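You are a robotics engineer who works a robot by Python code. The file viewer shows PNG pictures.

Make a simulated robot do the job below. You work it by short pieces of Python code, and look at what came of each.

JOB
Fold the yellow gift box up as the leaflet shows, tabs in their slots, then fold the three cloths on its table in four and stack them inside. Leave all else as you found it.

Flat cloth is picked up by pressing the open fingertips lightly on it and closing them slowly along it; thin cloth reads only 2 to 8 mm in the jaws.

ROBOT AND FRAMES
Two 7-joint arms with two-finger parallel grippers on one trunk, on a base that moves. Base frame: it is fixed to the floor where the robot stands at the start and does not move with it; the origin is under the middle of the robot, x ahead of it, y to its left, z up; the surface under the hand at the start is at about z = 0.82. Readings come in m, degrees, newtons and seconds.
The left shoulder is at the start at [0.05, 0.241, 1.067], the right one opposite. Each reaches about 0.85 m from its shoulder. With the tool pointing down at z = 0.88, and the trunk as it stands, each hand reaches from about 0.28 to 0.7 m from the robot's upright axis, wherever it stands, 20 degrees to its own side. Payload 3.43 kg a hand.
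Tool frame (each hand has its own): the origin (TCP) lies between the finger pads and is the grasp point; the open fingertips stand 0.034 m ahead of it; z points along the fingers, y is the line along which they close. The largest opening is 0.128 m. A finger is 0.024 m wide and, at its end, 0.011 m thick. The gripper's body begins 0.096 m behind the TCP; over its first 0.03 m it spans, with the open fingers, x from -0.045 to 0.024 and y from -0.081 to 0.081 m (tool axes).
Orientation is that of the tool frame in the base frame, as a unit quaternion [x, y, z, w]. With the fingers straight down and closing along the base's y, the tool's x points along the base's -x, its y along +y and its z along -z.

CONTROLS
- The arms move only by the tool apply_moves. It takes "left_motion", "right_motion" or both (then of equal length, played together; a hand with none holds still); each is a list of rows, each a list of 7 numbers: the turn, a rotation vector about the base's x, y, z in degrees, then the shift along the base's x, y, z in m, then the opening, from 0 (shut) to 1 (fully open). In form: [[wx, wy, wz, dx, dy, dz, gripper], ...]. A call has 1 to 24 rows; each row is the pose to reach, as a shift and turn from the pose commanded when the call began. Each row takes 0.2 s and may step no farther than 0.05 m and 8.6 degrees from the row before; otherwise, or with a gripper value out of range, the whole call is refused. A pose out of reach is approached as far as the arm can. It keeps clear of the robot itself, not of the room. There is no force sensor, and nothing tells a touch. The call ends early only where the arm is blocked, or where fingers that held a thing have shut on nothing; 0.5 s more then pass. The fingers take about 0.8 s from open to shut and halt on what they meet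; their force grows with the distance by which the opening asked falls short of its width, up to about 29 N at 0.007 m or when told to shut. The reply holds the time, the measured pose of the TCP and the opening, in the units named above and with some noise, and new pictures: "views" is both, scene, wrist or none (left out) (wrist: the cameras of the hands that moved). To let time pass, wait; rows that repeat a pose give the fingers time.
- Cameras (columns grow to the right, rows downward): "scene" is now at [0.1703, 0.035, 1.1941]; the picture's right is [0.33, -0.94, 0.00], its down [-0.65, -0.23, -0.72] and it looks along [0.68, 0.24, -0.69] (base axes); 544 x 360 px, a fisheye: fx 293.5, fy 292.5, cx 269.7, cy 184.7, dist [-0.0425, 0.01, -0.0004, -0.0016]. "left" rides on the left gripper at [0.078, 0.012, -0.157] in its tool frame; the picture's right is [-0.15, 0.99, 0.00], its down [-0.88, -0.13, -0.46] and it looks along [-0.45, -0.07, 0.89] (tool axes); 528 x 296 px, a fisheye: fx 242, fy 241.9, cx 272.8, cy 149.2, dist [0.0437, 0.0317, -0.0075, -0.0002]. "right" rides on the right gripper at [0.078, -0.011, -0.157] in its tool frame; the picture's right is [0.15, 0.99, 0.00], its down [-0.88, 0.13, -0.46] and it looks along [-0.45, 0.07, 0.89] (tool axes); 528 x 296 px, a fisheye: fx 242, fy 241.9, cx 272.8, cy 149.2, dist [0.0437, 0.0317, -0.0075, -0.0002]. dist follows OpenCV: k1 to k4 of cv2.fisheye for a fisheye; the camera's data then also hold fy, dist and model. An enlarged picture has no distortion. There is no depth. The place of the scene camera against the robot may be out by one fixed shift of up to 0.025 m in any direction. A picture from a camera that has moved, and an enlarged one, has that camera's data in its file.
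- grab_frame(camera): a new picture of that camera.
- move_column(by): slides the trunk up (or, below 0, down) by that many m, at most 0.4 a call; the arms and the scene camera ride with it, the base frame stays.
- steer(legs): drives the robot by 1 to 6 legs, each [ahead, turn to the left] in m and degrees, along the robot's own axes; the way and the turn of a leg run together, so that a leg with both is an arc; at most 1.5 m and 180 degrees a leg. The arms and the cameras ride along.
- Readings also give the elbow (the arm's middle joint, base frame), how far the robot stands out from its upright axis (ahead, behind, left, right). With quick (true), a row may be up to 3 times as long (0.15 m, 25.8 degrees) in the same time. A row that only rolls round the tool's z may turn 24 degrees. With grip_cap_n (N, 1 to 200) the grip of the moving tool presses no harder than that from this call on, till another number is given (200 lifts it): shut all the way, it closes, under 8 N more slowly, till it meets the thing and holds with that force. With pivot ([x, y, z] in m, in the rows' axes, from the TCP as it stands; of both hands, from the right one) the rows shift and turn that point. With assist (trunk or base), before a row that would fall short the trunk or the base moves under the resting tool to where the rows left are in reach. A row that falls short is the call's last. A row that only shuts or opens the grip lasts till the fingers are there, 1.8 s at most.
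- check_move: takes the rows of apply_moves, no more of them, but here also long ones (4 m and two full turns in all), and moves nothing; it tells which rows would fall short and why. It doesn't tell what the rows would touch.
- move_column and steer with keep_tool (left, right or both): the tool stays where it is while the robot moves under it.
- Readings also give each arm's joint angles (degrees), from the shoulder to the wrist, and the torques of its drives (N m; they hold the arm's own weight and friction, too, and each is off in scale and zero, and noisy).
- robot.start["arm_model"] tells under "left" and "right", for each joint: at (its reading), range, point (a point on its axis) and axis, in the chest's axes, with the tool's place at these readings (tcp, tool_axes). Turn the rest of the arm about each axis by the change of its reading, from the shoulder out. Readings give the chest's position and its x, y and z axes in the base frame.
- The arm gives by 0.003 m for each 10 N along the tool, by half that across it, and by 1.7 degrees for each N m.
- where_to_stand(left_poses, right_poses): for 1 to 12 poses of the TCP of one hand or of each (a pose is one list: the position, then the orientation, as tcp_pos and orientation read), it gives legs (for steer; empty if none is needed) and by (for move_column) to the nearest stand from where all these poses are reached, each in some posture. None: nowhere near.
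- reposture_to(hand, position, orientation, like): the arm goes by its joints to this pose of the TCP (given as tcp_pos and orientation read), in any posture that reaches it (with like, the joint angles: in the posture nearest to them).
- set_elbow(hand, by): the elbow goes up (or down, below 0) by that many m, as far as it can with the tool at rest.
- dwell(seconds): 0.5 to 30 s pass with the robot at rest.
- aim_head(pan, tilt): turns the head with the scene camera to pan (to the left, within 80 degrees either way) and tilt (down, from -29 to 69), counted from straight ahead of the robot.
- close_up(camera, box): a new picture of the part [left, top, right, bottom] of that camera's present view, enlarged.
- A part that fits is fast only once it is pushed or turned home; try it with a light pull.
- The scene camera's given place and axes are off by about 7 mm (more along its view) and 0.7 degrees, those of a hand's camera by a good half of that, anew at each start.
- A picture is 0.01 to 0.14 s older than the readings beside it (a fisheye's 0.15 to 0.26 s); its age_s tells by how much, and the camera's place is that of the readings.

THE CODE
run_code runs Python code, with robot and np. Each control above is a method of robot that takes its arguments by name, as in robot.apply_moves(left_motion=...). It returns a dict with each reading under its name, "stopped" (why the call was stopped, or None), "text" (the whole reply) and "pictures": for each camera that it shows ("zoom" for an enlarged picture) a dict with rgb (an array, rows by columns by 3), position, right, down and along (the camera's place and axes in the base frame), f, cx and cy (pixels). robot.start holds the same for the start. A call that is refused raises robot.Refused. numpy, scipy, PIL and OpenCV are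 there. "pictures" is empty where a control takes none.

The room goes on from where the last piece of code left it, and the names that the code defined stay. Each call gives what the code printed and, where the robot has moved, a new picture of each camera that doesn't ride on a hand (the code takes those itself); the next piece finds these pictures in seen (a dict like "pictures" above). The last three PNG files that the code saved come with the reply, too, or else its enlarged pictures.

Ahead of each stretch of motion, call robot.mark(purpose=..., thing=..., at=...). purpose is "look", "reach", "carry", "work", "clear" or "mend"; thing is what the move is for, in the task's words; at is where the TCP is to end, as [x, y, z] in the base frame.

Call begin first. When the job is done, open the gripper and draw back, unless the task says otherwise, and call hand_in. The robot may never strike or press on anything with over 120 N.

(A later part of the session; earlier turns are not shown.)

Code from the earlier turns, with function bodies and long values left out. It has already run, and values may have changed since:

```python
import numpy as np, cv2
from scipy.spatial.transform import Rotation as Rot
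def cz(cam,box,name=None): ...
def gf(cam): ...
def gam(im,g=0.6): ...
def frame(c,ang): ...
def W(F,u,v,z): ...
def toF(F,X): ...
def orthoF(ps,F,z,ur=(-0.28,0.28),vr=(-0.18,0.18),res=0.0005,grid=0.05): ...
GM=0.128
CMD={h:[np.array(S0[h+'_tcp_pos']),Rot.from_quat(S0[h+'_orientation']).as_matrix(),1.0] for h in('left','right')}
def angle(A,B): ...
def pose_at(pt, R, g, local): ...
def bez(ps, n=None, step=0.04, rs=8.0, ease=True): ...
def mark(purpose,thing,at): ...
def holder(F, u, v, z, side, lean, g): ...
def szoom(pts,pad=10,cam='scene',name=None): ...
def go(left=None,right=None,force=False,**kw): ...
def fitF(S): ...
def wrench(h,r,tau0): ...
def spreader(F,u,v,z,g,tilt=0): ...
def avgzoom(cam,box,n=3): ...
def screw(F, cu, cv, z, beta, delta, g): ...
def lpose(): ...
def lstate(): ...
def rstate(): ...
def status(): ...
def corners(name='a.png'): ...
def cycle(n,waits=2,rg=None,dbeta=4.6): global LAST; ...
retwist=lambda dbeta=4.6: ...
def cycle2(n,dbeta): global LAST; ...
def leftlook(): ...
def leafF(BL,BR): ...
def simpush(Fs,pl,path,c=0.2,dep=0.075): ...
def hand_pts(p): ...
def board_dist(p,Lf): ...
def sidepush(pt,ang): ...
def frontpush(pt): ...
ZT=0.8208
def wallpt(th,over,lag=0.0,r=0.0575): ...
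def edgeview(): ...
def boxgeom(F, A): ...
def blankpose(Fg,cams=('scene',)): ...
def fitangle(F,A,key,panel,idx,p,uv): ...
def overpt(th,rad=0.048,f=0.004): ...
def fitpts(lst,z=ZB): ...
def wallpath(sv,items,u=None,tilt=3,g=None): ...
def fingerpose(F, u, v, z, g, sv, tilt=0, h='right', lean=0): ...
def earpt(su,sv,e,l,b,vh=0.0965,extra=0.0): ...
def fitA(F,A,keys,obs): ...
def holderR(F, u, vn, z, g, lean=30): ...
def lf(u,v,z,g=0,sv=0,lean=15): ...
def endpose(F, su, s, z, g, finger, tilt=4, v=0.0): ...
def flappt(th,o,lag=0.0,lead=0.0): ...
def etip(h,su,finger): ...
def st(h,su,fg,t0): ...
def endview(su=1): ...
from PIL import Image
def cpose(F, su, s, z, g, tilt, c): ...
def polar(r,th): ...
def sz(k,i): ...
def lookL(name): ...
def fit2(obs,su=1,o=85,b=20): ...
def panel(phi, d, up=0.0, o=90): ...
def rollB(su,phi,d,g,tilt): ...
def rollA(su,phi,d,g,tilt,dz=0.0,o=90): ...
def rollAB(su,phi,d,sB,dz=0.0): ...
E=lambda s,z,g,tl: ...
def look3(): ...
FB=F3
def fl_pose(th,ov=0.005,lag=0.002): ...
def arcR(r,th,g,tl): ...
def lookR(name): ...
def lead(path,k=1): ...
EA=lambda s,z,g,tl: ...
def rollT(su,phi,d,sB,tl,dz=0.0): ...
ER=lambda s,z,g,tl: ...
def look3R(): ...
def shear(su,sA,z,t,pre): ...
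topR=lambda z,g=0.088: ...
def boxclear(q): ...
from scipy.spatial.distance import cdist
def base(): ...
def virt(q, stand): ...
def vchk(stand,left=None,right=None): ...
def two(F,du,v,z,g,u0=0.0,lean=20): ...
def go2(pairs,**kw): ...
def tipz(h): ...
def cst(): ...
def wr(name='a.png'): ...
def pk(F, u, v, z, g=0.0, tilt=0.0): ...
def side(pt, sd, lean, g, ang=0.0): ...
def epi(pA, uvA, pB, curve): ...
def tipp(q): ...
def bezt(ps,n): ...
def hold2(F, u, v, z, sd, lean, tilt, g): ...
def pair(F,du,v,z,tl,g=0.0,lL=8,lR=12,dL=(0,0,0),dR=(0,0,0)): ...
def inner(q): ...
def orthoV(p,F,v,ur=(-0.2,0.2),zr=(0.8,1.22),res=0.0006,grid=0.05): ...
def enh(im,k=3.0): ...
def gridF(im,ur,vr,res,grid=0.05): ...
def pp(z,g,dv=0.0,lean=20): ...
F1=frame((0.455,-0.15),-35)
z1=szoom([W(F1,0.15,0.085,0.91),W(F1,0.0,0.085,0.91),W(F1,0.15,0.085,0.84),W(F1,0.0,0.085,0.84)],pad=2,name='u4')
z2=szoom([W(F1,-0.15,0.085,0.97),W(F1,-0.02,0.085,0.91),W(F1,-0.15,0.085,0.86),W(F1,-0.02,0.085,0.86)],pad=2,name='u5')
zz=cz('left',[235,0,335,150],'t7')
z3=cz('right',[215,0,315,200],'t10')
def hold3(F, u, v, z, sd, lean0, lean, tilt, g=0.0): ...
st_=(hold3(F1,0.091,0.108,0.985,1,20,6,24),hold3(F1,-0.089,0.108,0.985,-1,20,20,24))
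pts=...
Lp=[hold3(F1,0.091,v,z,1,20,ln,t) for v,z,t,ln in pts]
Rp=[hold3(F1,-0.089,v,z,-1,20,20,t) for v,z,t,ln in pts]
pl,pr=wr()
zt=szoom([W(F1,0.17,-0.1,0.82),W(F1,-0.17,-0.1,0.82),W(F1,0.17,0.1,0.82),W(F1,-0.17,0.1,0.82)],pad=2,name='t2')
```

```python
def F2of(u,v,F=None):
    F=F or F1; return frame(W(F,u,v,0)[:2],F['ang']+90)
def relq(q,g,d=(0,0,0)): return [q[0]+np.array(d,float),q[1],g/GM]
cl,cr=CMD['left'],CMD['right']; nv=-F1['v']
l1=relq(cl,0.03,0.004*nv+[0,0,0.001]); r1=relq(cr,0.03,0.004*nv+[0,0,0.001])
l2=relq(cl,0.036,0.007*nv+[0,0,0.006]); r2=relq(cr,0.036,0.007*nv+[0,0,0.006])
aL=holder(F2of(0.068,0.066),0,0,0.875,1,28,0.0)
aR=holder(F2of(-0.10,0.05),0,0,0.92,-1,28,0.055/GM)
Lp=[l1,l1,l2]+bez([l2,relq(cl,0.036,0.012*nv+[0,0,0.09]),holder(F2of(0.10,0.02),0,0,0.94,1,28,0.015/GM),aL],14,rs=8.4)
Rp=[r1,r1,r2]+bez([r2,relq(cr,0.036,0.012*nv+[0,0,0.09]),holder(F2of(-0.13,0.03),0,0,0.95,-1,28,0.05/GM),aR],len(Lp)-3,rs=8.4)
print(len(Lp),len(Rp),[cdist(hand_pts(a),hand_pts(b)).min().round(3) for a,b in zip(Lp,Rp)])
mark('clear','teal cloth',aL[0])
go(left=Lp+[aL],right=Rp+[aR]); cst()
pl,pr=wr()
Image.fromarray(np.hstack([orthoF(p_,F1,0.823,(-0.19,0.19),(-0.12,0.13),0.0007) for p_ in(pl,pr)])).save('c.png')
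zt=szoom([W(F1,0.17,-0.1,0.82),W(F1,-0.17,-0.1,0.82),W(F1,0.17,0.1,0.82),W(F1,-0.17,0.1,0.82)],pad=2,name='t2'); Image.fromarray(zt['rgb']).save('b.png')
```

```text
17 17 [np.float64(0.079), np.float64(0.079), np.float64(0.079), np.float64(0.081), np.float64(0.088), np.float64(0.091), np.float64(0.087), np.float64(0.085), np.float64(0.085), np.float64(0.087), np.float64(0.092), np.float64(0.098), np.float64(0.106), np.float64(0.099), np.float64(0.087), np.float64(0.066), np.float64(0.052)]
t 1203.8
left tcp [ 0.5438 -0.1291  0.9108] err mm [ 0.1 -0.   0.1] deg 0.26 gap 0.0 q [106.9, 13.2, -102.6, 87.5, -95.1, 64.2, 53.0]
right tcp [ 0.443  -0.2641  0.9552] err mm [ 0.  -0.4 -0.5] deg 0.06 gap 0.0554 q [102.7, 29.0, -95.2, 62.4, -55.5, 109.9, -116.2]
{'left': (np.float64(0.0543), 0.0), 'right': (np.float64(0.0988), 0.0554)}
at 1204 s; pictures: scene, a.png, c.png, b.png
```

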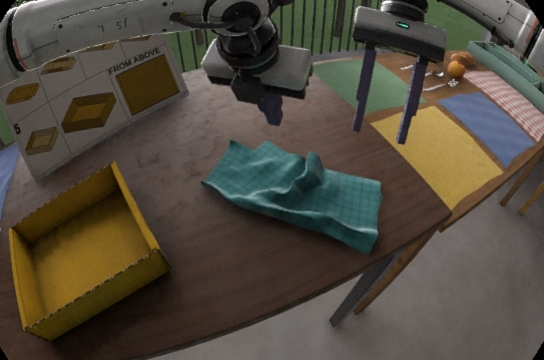

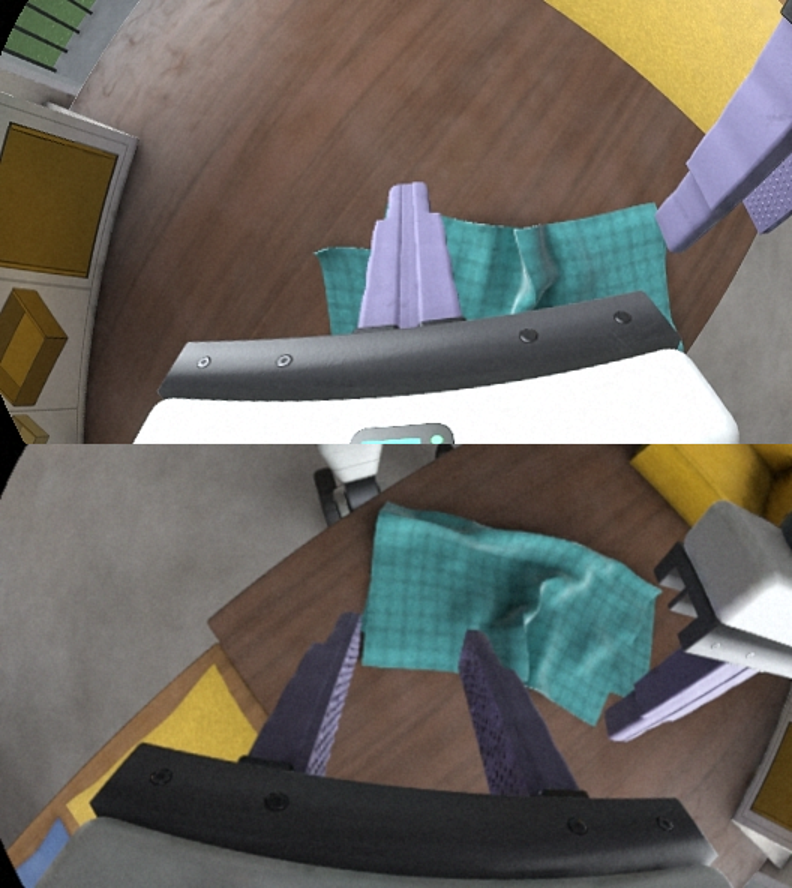

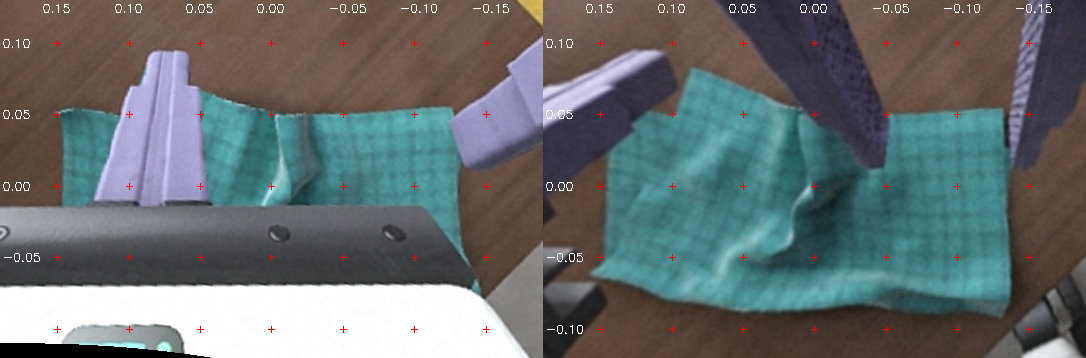

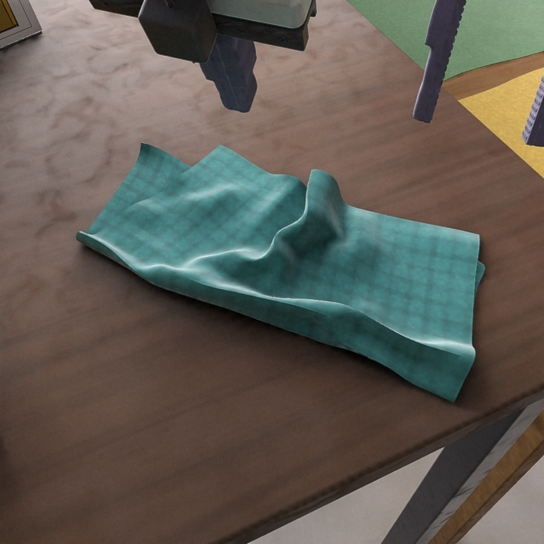

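```python
def dragq(u,v,z,rot=0): 
    F=F2of(u,v); return holder(frame(F['c'][:2],F['ang']+rot),0,0,z,1,28,0.0)
zc=ZT-0.0012
Lp=bez([CMD['left'],dragq(0.069,0.063,0.845),dragq(0.069,0.063,0.825)],4)+[dragq(0.069,0.063,zc)]
Lp+=[dragq(0.069+0.064*t,0.063+0.001*t,zc,15*t) for t in(0.03,0.12,0.25,0.4,0.55,0.7,0.85,0.96,1.0)]
Lp+=[dragq(0.134,0.064,0.83,15),dragq(0.128,0.055,0.855,13)]
hl=holder(F2of(0.05,-0.03),0,0,0.895,1,28,0.055/GM)
Lp+=bez([Lp[-1],dragq(0.11,0.03,0.90,8),hl],4)
mark('mend','teal cloth',dragq(0.133,0.064,zc)[0])
go(left=Lp+[hl]); cst()
pl,pr=wr()
Image.fromarray(np.hstack([orthoF(p_,F1,0.823,(-0.19,0.19),(-0.12,0.13),0.0007) for p_ in(pl,pr)])).save('c.png')
zt=szoom([W(F1,0.17,-0.1,0.82),W(F1,-0.17,-0.1,0.82),W(F1,0.17,0.1,0.82),W(F1,-0.17,0.1,0.82)],pad=2,name='t2'); Image.fromarray(zt['rgb']).save('b.png')
```

```text
t 1208.7
left tcp [ 0.4543 -0.0887  0.9308] err mm [-0.4  0.1  0.1] deg 0.21 gap 0.0547 q [113.6, 21.2, -101.2, 111.2, -96.5, 68.4, 68.7]
{'left': (np.float64(0.0743), 0.0547), 'right': (np.float64(0.0992), 0.0554)}
at 1209 s; pictures: scene, a.png, c.png, b.png
```

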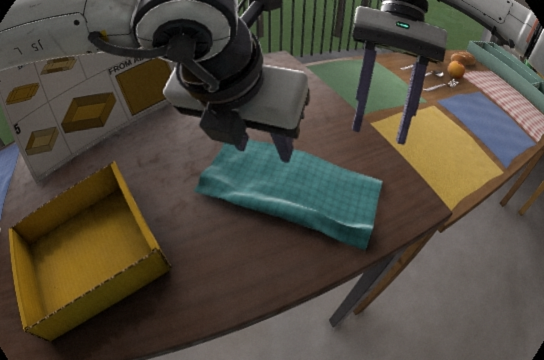

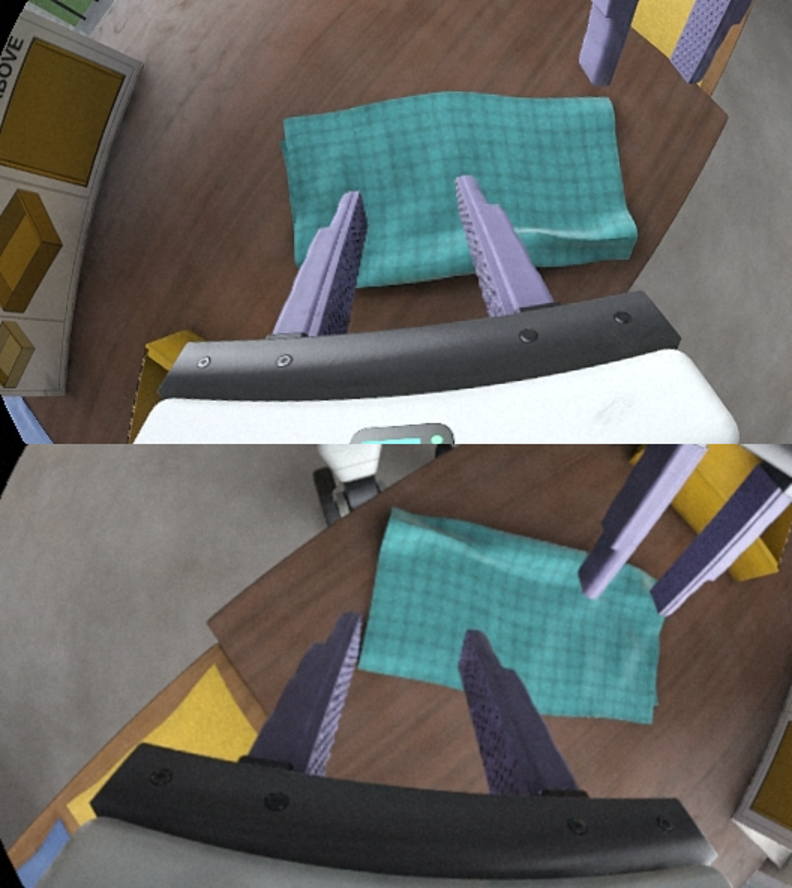

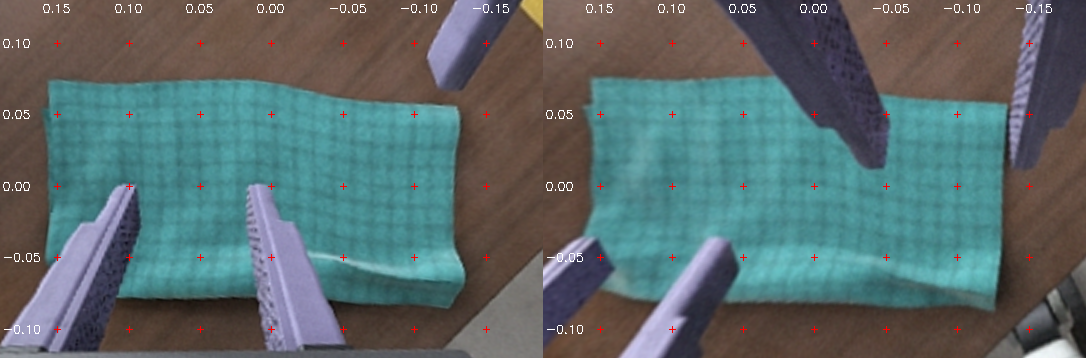

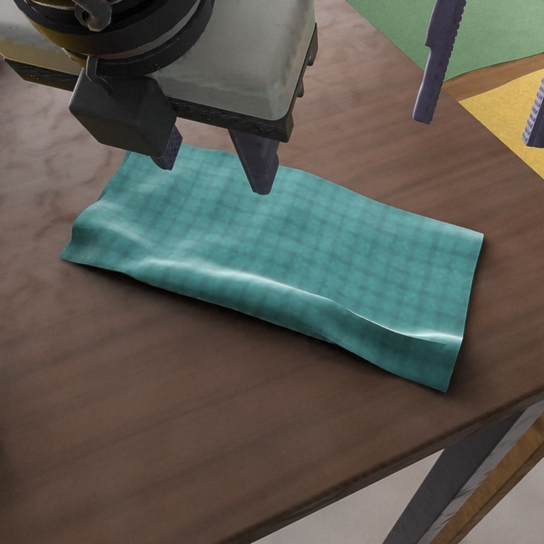

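```python
F2=F2of(0.0135,-0.014); DU=0.052
def p2(z,g,F=None,lean=29,du=None): return two(F or F2,du or DU,0,z,g,lean=lean)
a,b=p2(0.82,0.055); print(cdist(hand_pts(a),hand_pts(b)).min())
zc=ZT-0.001
Lp=bezt([CMD['left'],p2(0.89,0.055)[0],p2(0.85,0.055)[0],p2(0.828,0.055)[0]],7)+[p2(0.822,0.055)[0],p2(zc,0.055)[0]]
Rp=bezt([CMD['right'],p2(0.90,0.055,du=0.065)[1],p2(0.85,0.055)[1],p2(0.828,0.055)[1]],7)+[p2(0.822,0.055)[1],p2(zc,0.055)[1]]
print([cdist(hand_pts(a),hand_pts(b)).min().round(3) for a,b in zip(Lp,Rp)])
mark('reach','teal cloth',Lp[-1][0])
go(left=Lp,right=Rp,quiet=True); cst()
pl,pr=gf('left'),gf('right')
Image.fromarray(np.hstack([orthoF(p_,F1,0.823,(-0.19,0.19),(-0.12,0.13),0.0007) for p_ in(pl,pr)])).save('c.png')
mark('work','teal cloth',Lp[-1][0])
go2([p2(zc,0.0)],quiet=True,grip_cap_n=6); cst()
go2([p2(zc+0.0005,0.0),p2(zc+0.001,0.0),p2(zc+0.0015,0.0)],quiet=True,grip_cap_n=200); cst()
wr()
zt=szoom([W(F1,0.13,-0.1,0.82),W(F1,-0.11,-0.1,0.82),W(F1,0.13,0.1,0.82),W(F1,-0.11,0.1,0.82)],pad=2,name='t2'); Image.fromarray(zt['rgb']).save('b.png')
```

```text
0.06201825405730902
[np.float64(0.066), np.float64(0.059), np.float64(0.067), np.float64(0.064), np.float64(0.064), np.float64(0.062), np.float64(0.062), np.float64(0.062), np.float64(0.062)]
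{'left': (np.float64(0.001), 0.0545), 'right': (np.float64(0.0018), 0.0554)}
{'left': (np.float64(0.0012), 0.0122), 'right': (np.float64(0.0019), 0.0124)}
{'left': (np.float64(0.0014), 0.0046), 'right': (np.float64(0.0019), 0.0106)}
at 1216 s; pictures: scene, c.png, a.png, b.png
```

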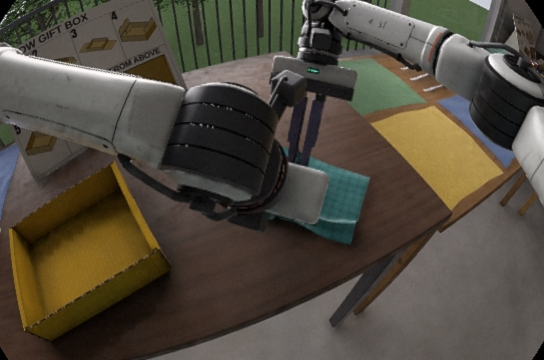

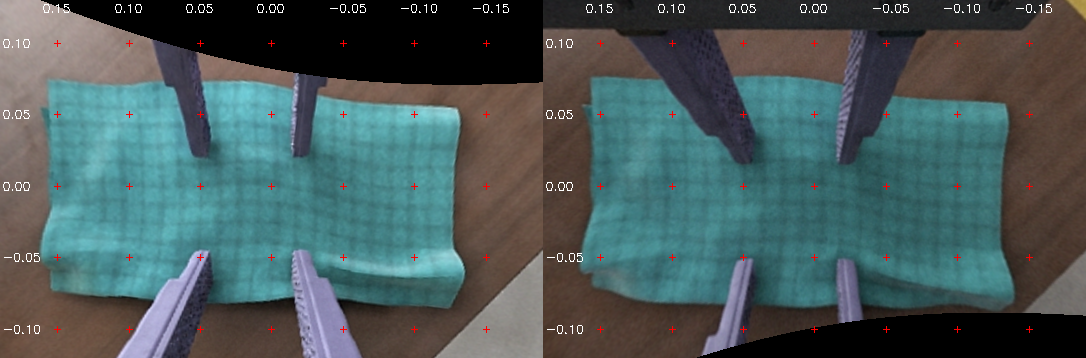

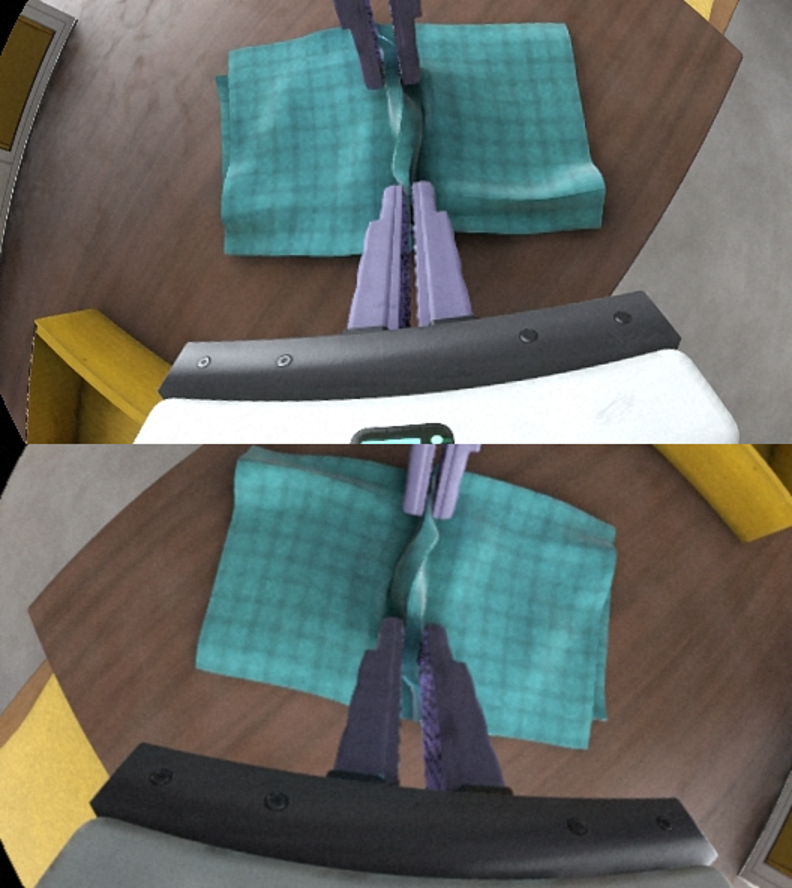

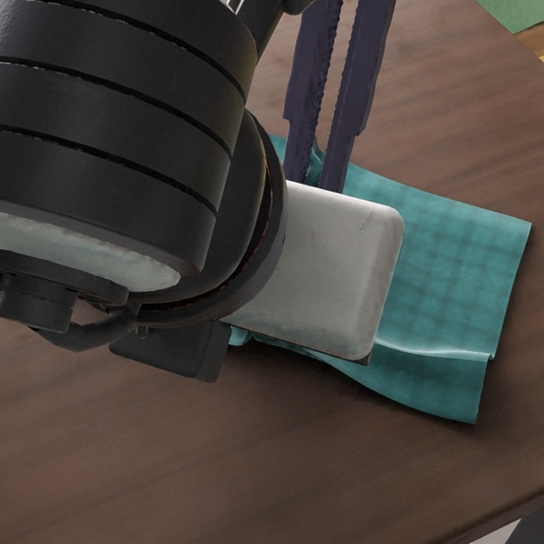

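```python
LAST=robot.dwell(seconds=1.0); cst()
zz=cz('right',[240,90,315,200],'t10'); z2=cz('left',[235,0,300,90],'t7')
Image.fromarray(np.hstack([gam(zz['rgb']),gam(z2['rgb'])])).save('a.png')
```

```text
{'left': (np.float64(0.0014), 0.0046), 'right': (np.float64(0.0019), 0.0106)}
at 1217 s; pictures: scene, a.png
```

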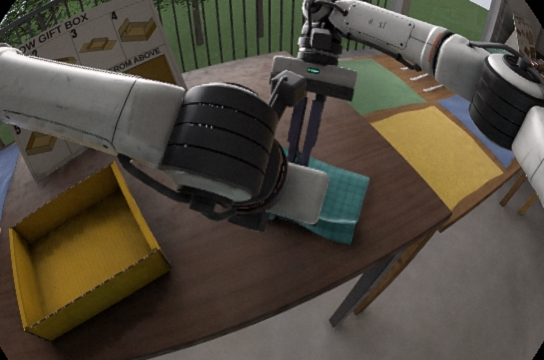

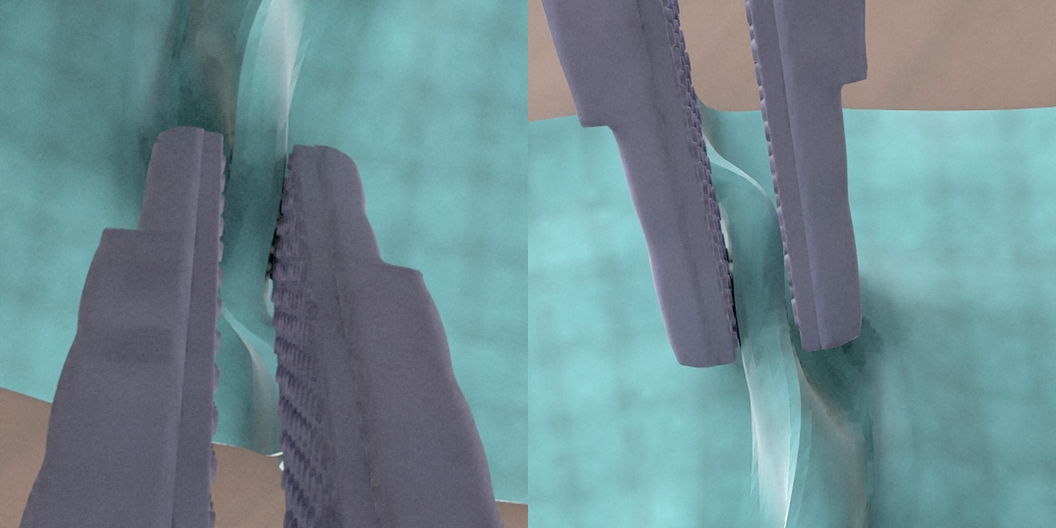

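```python
zc=ZT+0.0005
rq=lambda du,g,dv=0.0: holder(F2,-du,dv,zc,-1,29,g/GM)
mark('mend','teal cloth',rq(0.057,0)[0])
go(right=[rq(0.052,0.018),rq(0.0525,0.018),rq(0.055,0.018),rq(0.057,0.018),rq(0.0572,0.0),rq(0.0574,0.0),rq(0.0576,0.0),rq(0.0578,0.0)],quiet=True); cst()
LAST=robot.dwell(seconds=0.5); cst()
zz=cz('right',[240,90,315,200],'t10'); z2=cz('left',[235,0,300,90],'t7')
Image.fromarray(np.hstack([gam(zz['rgb']),gam(z2['rgb'])])).save('a.png')
```

```text
{'left': (np.float64(0.0013), 0.0046), 'right': (np.float64(0.002), 0.0076)}
{'left': (np.float64(0.0013), 0.0046), 'right': (np.float64(0.002), 0.0076)}
at 1220 s; pictures: scene, a.png
```

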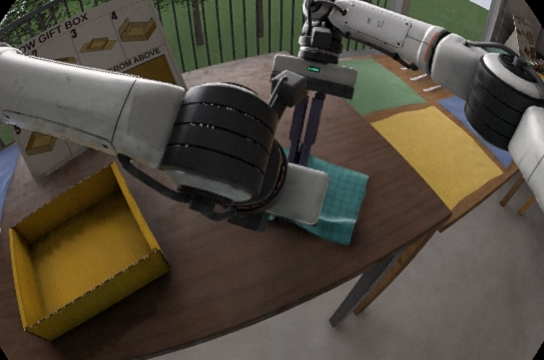

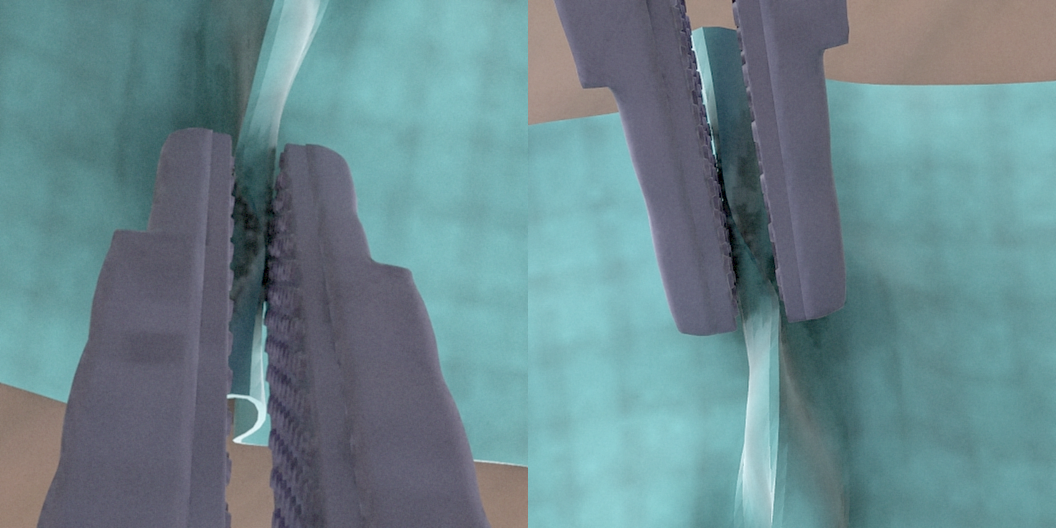

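```python
F2=frame(W(F2,-0.003,0,0)[:2],F2['ang']); DU=0.055
mark('work','teal cloth',p2(0.885,0)[0][0])
go2([p2(z,0.0) for z in(0.825,0.833,0.846,0.861,0.875,0.884,0.887,0.887)],quiet=True); cst()
pl,pr=wr()
zt=szoom([W(F1,0.13,-0.1,0.82),W(F1,-0.11,-0.1,0.82),W(F1,0.13,0.1,0.88),W(F1,-0.11,0.1,0.82)],pad=2,name='t2'); Image.fromarray(zt['rgb']).save('b.png')
```

```text
{'left': (np.float64(0.0662), 0.0044), 'right': (np.float64(0.0662), 0.0069)}
at 1222 s; pictures: scene, a.png, b.png
```

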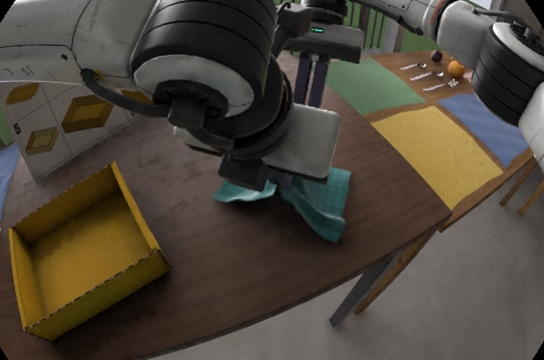

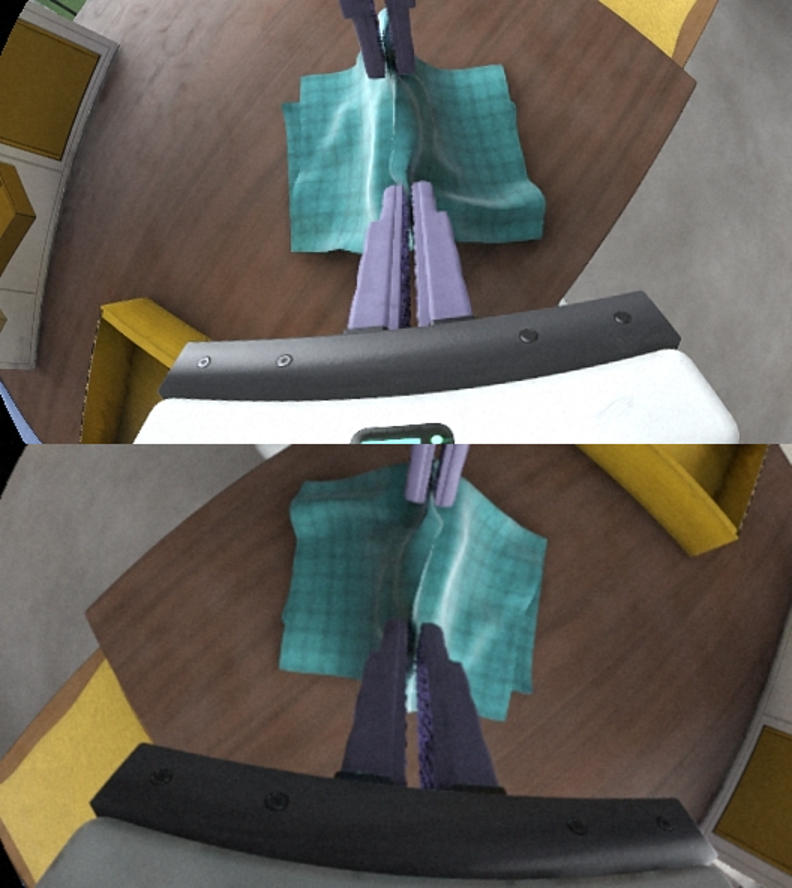

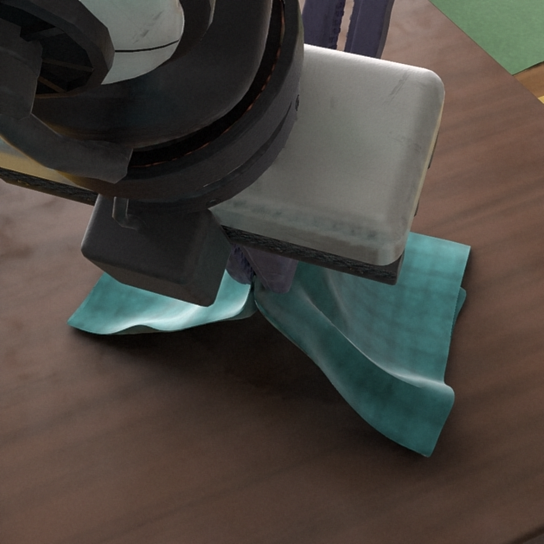

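```python
o1=np.hstack([orthoF(p_,F1,0.823,(-0.15,0.17),(-0.12,0.13),0.0006) for p_ in(pl,pr)])
go2([p2(z,0.0) for z in(0.894,0.906,0.917,0.923,0.923)],quiet=True); cst()
pl,pr=wr()
Image.fromarray(np.vstack([o1,np.hstack([orthoF(p_,F1,0.823,(-0.15,0.17),(-0.12,0.13),0.0006) for p_ in(pl,pr)])])).save('b.png')
```

```text
{'left': (np.float64(0.1029), 0.0044), 'right': (np.float64(0.1028), 0.0069)}
at 1224 s; pictures: scene, a.png, b.png
```

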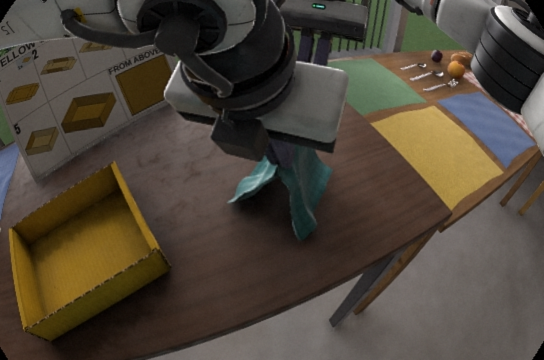

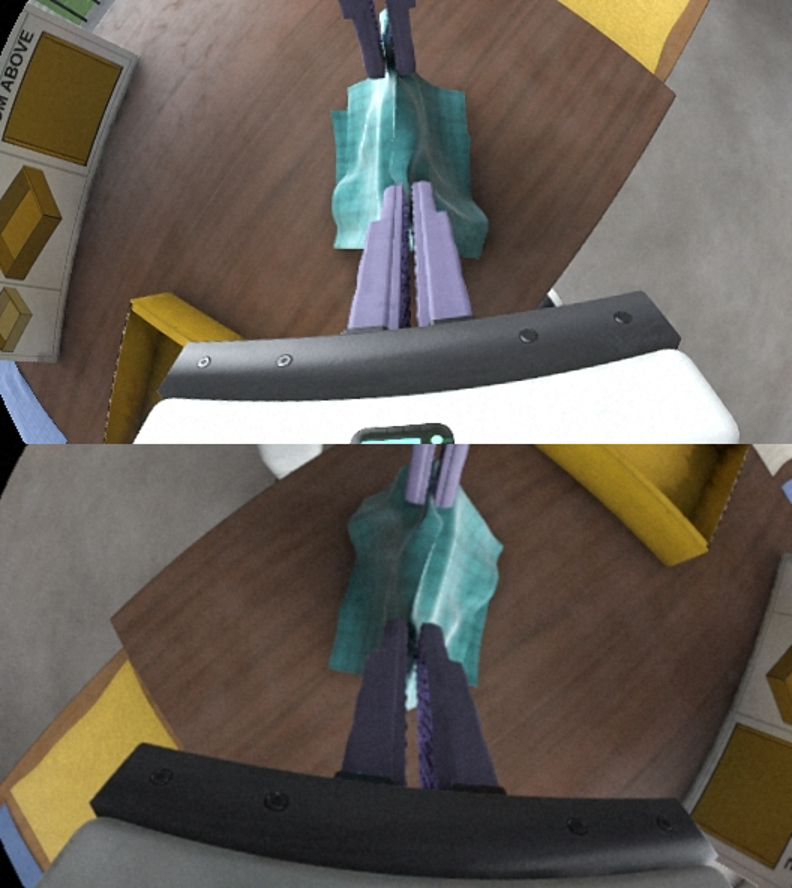

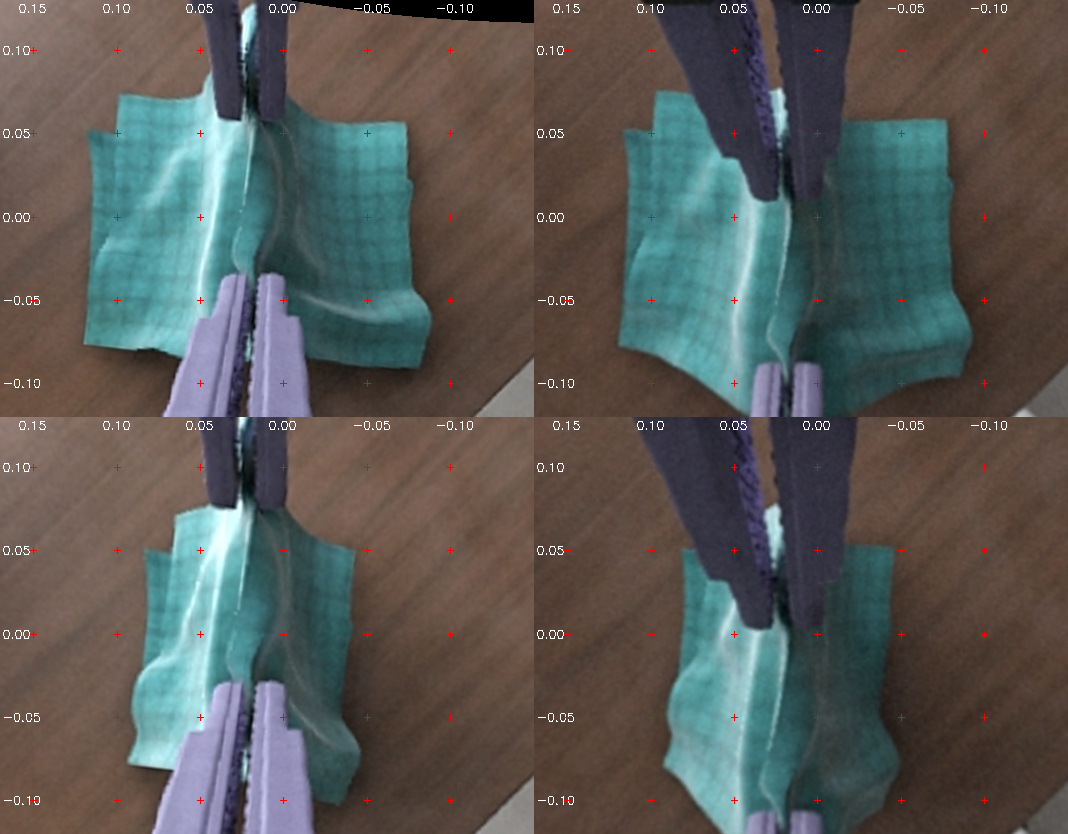

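```python
def q2(F,v,z,tl,g=0.0,du=None,lean=29,u0=0.0):
    du=du or DU; return hold2(F,u0+du,v,z,1,lean,tl,g),hold2(F,u0-du,v,z,-1,lean,tl,g)
def rigid(keys,n):
    # keys: (x,y,ang,z,tilt); a Bezier curve in these numbers, so the hands keep their spacing
    K=np.array(keys,float); w=np.ones(n); w[0]=0.5; w[-1]=0.5; out=[]
    for t in np.cumsum(w)/w.sum():
        Q=K
        while len(Q)>1: Q=Q[:-1]*(1-t)+Q[1:]*t
        x,y,an,z,tl=Q[0]; out.append(q2(frame((x,y),an),0,z,tl))
    return out
Rz=Rot.from_euler('z',-34,degrees=True).as_matrix(); cpre=Rz@W(FB,0,0.01,0); print(cpre)
c=F2['c']
path=rigid([(c[0],c[1],55,0.923,0),(c[0],c[1],55,1.0,0),(c[0]-0.005,c[1]+0.02,35,1.03,5),(cpre[0],cpre[1],-10.4,1.045,12)],15)
print([ (cdist(hand_pts(a),hand_pts(b)).min().round(3)) for a,b in path][-1])
mark('carry','teal cloth',W(FB,0,0,1.08))
go2(path+[path[-1]],quiet=True); cst()
Fp=frame(cpre[:2],-10.4)
zt=szoom([W(Fp,0.12,0,1.07),W(Fp,-0.12,0,1.07),W(Fp,0.12,0,0.87),W(Fp,-0.12,0,0.87)],pad=4,name='t2'); Image.fromarray(gam(orthoV(zt,Fp,0.0,(-0.13,0.13),(0.85,1.09),0.0004))).save('b.png')
wr()
```

```text
[ 0.45872504 -0.04860681  0.        ]
0.068
Traceback (most recent call last):
  File "code196", line 17, in <module>
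    go2(path+[path[-1]],quiet=True); cst()
    ~~~^^^^^^^^^^^^^^^^^^^^^^^^^^^^
  File "code157", line 3, in go2
    def go2(pairs,**kw): return go(left=[p[0] for p in pairs],right=[p[1] for p in pairs],**kw)
                                ~~^^^^^^^^^^^^^^^^^^^^^^^^^^^^^^^^^^^^^^^^^^^^^^^^^^^^^^^^^^^^^
  File "code23", line 12, in go
    r=_go(**P,**kw)
  File "code11", line 47, in go
    r=robot.apply_moves(**a,views=views,**kw); LAST=r
Refused: row 14 steps farther than a row can; nothing moved
at 1224 s; pictures: scene
```

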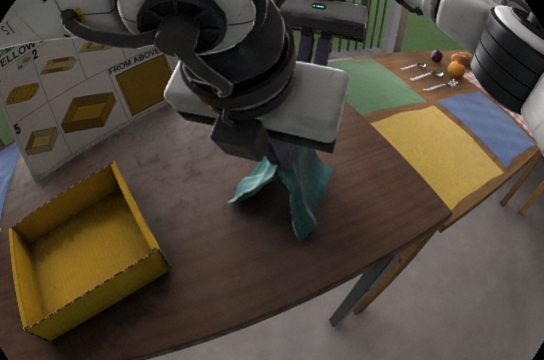

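```python
def rigid(keys,step=0.022,rs=6.0,lean=29,du=None,g=0.0):
    # keys: (x,y,ang,z,tilt); a Bezier curve in these numbers, evenly paced, so the hands keep their spacing
    K=np.array(keys,float)
    def ev(t):
        Q=K
        while len(Q)>1: Q=Q[:-1]*(1-t)+Q[1:]*t
        x,y,an,z,tl=Q[0]; return q2(frame((x,y),an),0,z,tl,g,du,lean)
    T=np.linspace(0,1,81); Q=[ev(t) for t in T]
    c=np.r_[0,np.cumsum([max(max(np.linalg.norm(Q[i+1][h][0]-Q[i][h][0])/step,angle(Q[i+1][h][1],Q[i][h][1])/rs) for h in(0,1))+1e-6 for i in range(80)])]
    n=int(np.ceil(c[-1]))+1; w=np.ones(n); w[0]=0.5; w[-1]=0.5
    return [ev(np.interp(x,c,T)) for x in np.cumsum(w)/w.sum()*c[-1]]
path=rigid([(c[0],c[1],55,0.923,0),(c[0],c[1],55,1.0,0),(c[0]-0.005,c[1]+0.02,35,1.03,5),(cpre[0],cpre[1],-10.4,1.045,12)]); print(len(path))
go2(path+[path[-1]],quiet=True); cst()
Fp=frame(cpre[:2],-10.4)
zt=szoom([W(Fp,0.12,0,1.07),W(Fp,-0.12,0,1.07),W(Fp,0.12,0,0.87),W(Fp,-0.12,0,0.87)],pad=4,name='t2'); Image.fromarray(gam(orthoV(zt,Fp,0.0,(-0.13,0.13),(0.85,1.09),0.0004))).save('b.png')
wr()
```

```text
14
{'left': (np.float64(0.2247), 0.0041), 'right': (np.float64(0.2237), 0.0028)}
at 1227 s; pictures: scene, b.png, a.png
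```

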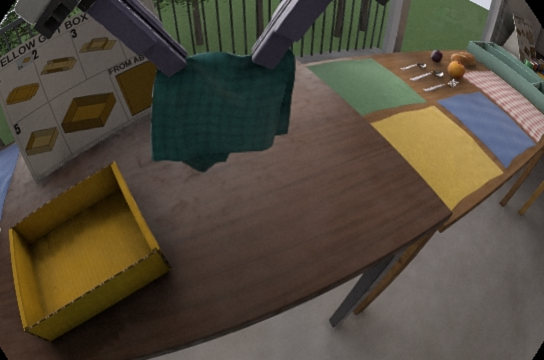

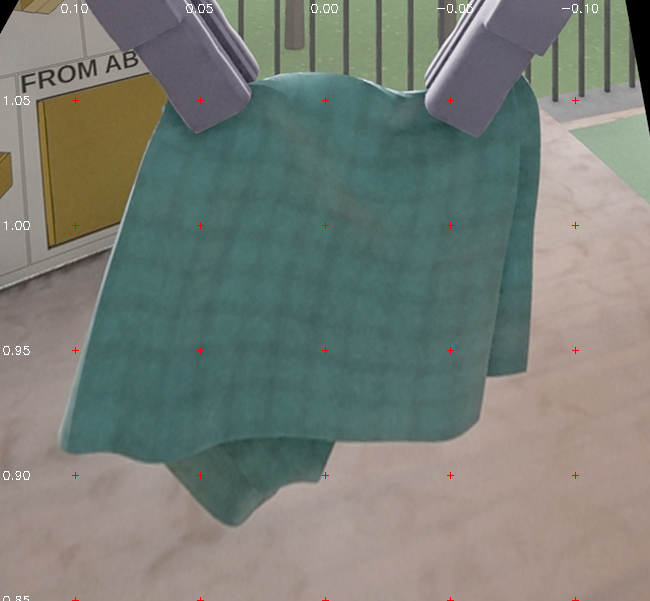

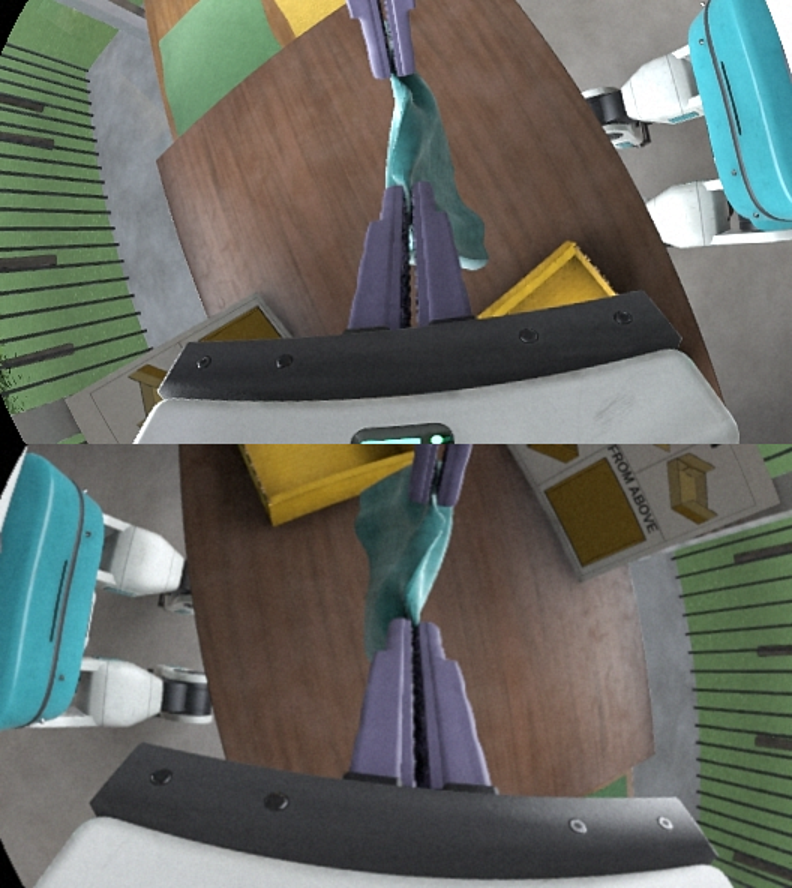

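```python
def rotq(q,P,ax,deg,d=(0,0,0)):
    Rm=Rot.from_rotvec(np.radians(deg)*np.asarray(ax)).as_matrix(); return [P+Rm@(q[0]-P)+np.array(d,float),Rm@q[1],q[2]]
L0q,R0q=list(CMD['left']),list(CMD['right'])
P=L0q[0]+L0q[1]@np.array([0.008,0,0.022]); print(toF(Fp,P))
ts=np.array([0.06,0.19,0.33,0.47,0.61,0.75,0.89,0.97,1,1,1])
Lp=[rotq(L0q,P,Fp['v'],32*t) for t in ts]; Rp=[rotq(R0q,P,Fp['v'],50*t) for t in ts]
print(cdist(hand_pts(Lp[-1]),hand_pts(Rp[-1])).min())
mark('mend','teal cloth',Rp[-1][0])
go(left=Lp,right=Rp,quiet=True); cst()
zt=szoom([W(Fp,0.14,0,1.08),W(Fp,-0.10,0,1.08),W(Fp,0.14,0,0.84),W(Fp,-0.10,0,0.84)],pad=4,name='t2'); Image.fromarray(gam(orthoV(zt,Fp,0.0,(-0.11,0.15),(0.83,1.09),0.0004))).save('b.png')
wr()
```

```text
[ 0.04332532 -0.00419808  1.06475039]
0.06539716228526711
{'left': (np.float64(0.2316), 0.0041), 'right': (np.float64(0.1557), 0.0028)}
at 1230 s; pictures: scene, b.png, a.png
```

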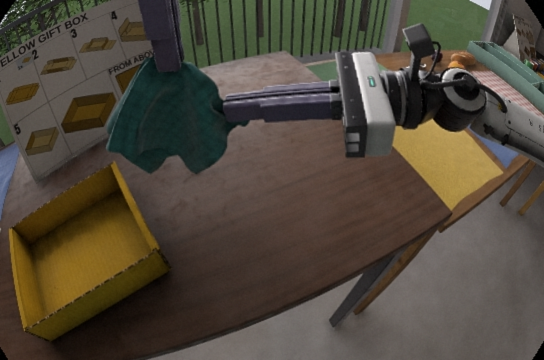

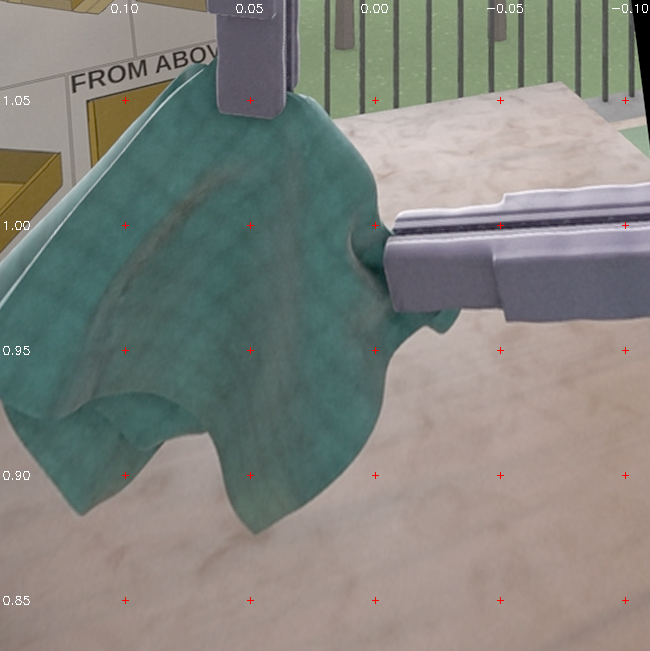

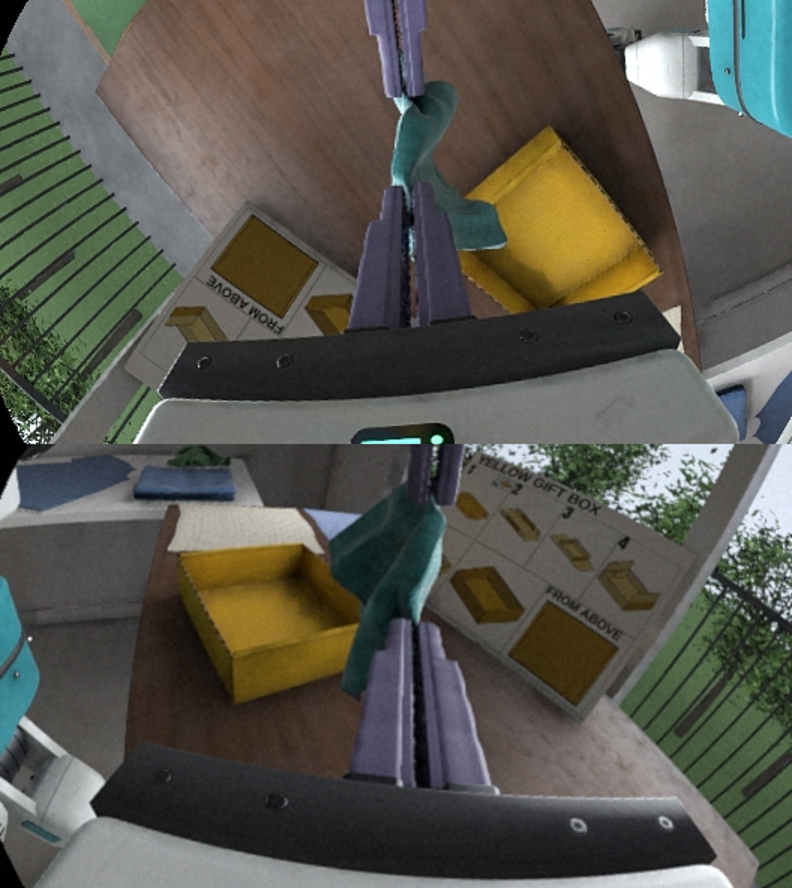

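```python
cr=CMD['right']; back=-cr[1][:,2]
Rp=[relq(cr,0.035),relq(cr,0.04,0.002*back),relq(cr,0.04,0.012*back),relq(cr,0.04,0.03*back),relq(cr,0.04,0.05*back),relq(cr,0.04,0.065*back),relq(cr,0.04,0.072*back)]
Lp=[CMD['left']]*3+[rotq(L0q,P,Fp['v'],a) for a in(28,21,14,7,0,-7,-12,-14,-14,-14,-14)]
mark('mend','teal cloth',Rp[-1][0])
go(left=Lp,right=Rp,quiet=True); cst()
def vview(name='b.png',ur=(-0.13,0.16)):
    zt=szoom([W(Fp,ur[1],0,1.09),W(Fp,ur[0],0,1.09),W(Fp,ur[1],0,0.84),W(Fp,ur[0],0,0.84)],pad=2,name='t2'); Image.fromarray(gam(orthoV(zt,Fp,0.0,ur,(0.83,1.10),0.0004))).save(name)
vview(); wr()
```

```text
{'left': (np.float64(0.2225), 0.0041), 'right': (np.float64(0.1689), 0.0398)}
at 1234 s; pictures: scene, b.png, a.png
```

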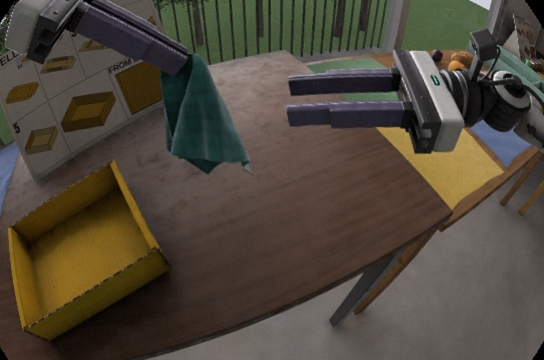

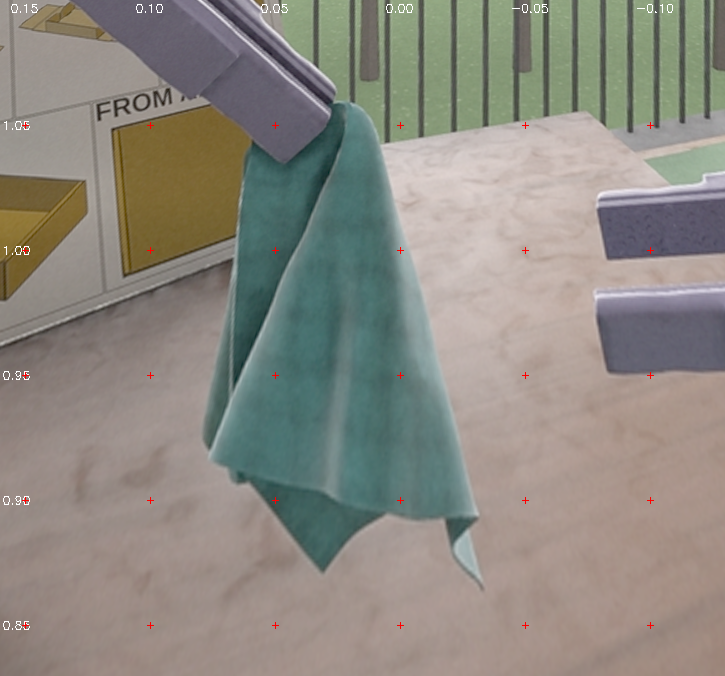

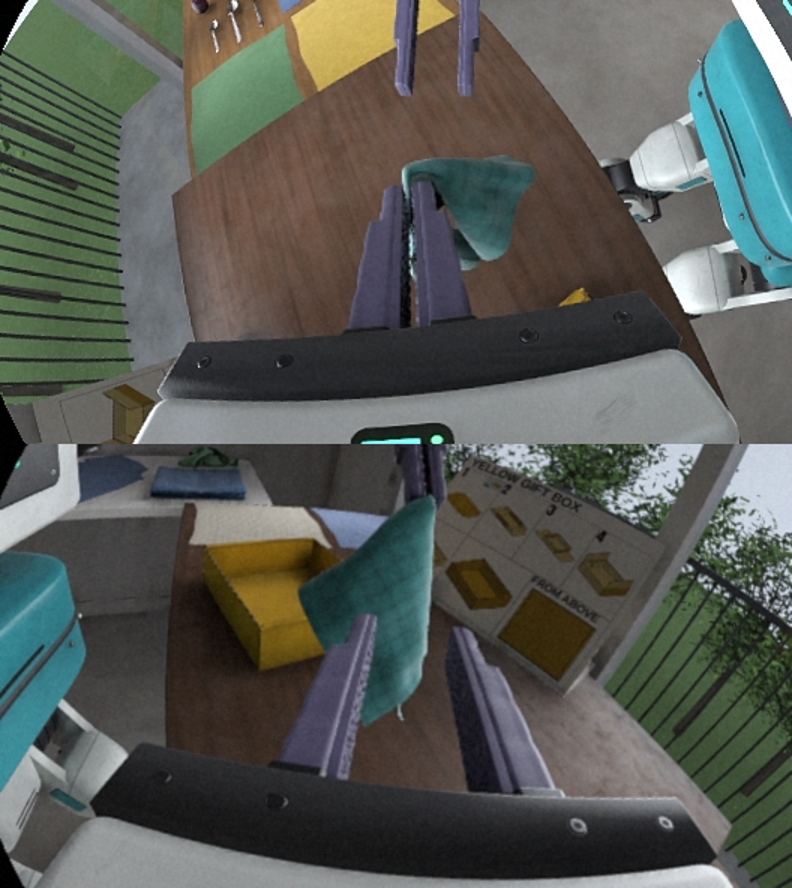

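```python
Lp=[rotq(L0q,P,Fp['v'],a) for a in(-10,-3,5,13,21,29,37,45,51,55,56,56,56,56)]
mark('mend','teal cloth',Lp[-1][0])
print(cdist(hand_pts(Lp[-1]),hand_pts(CMD['right'])).min())
go(left=Lp,quiet=True); cst()
vview(); wr()
```

```text
0.10995006048657677
{'left': (np.float64(0.2323), 0.0041), 'right': (np.float64(0.1689), 0.0398)}
at 1238 s; pictures: scene, b.png, a.png
```

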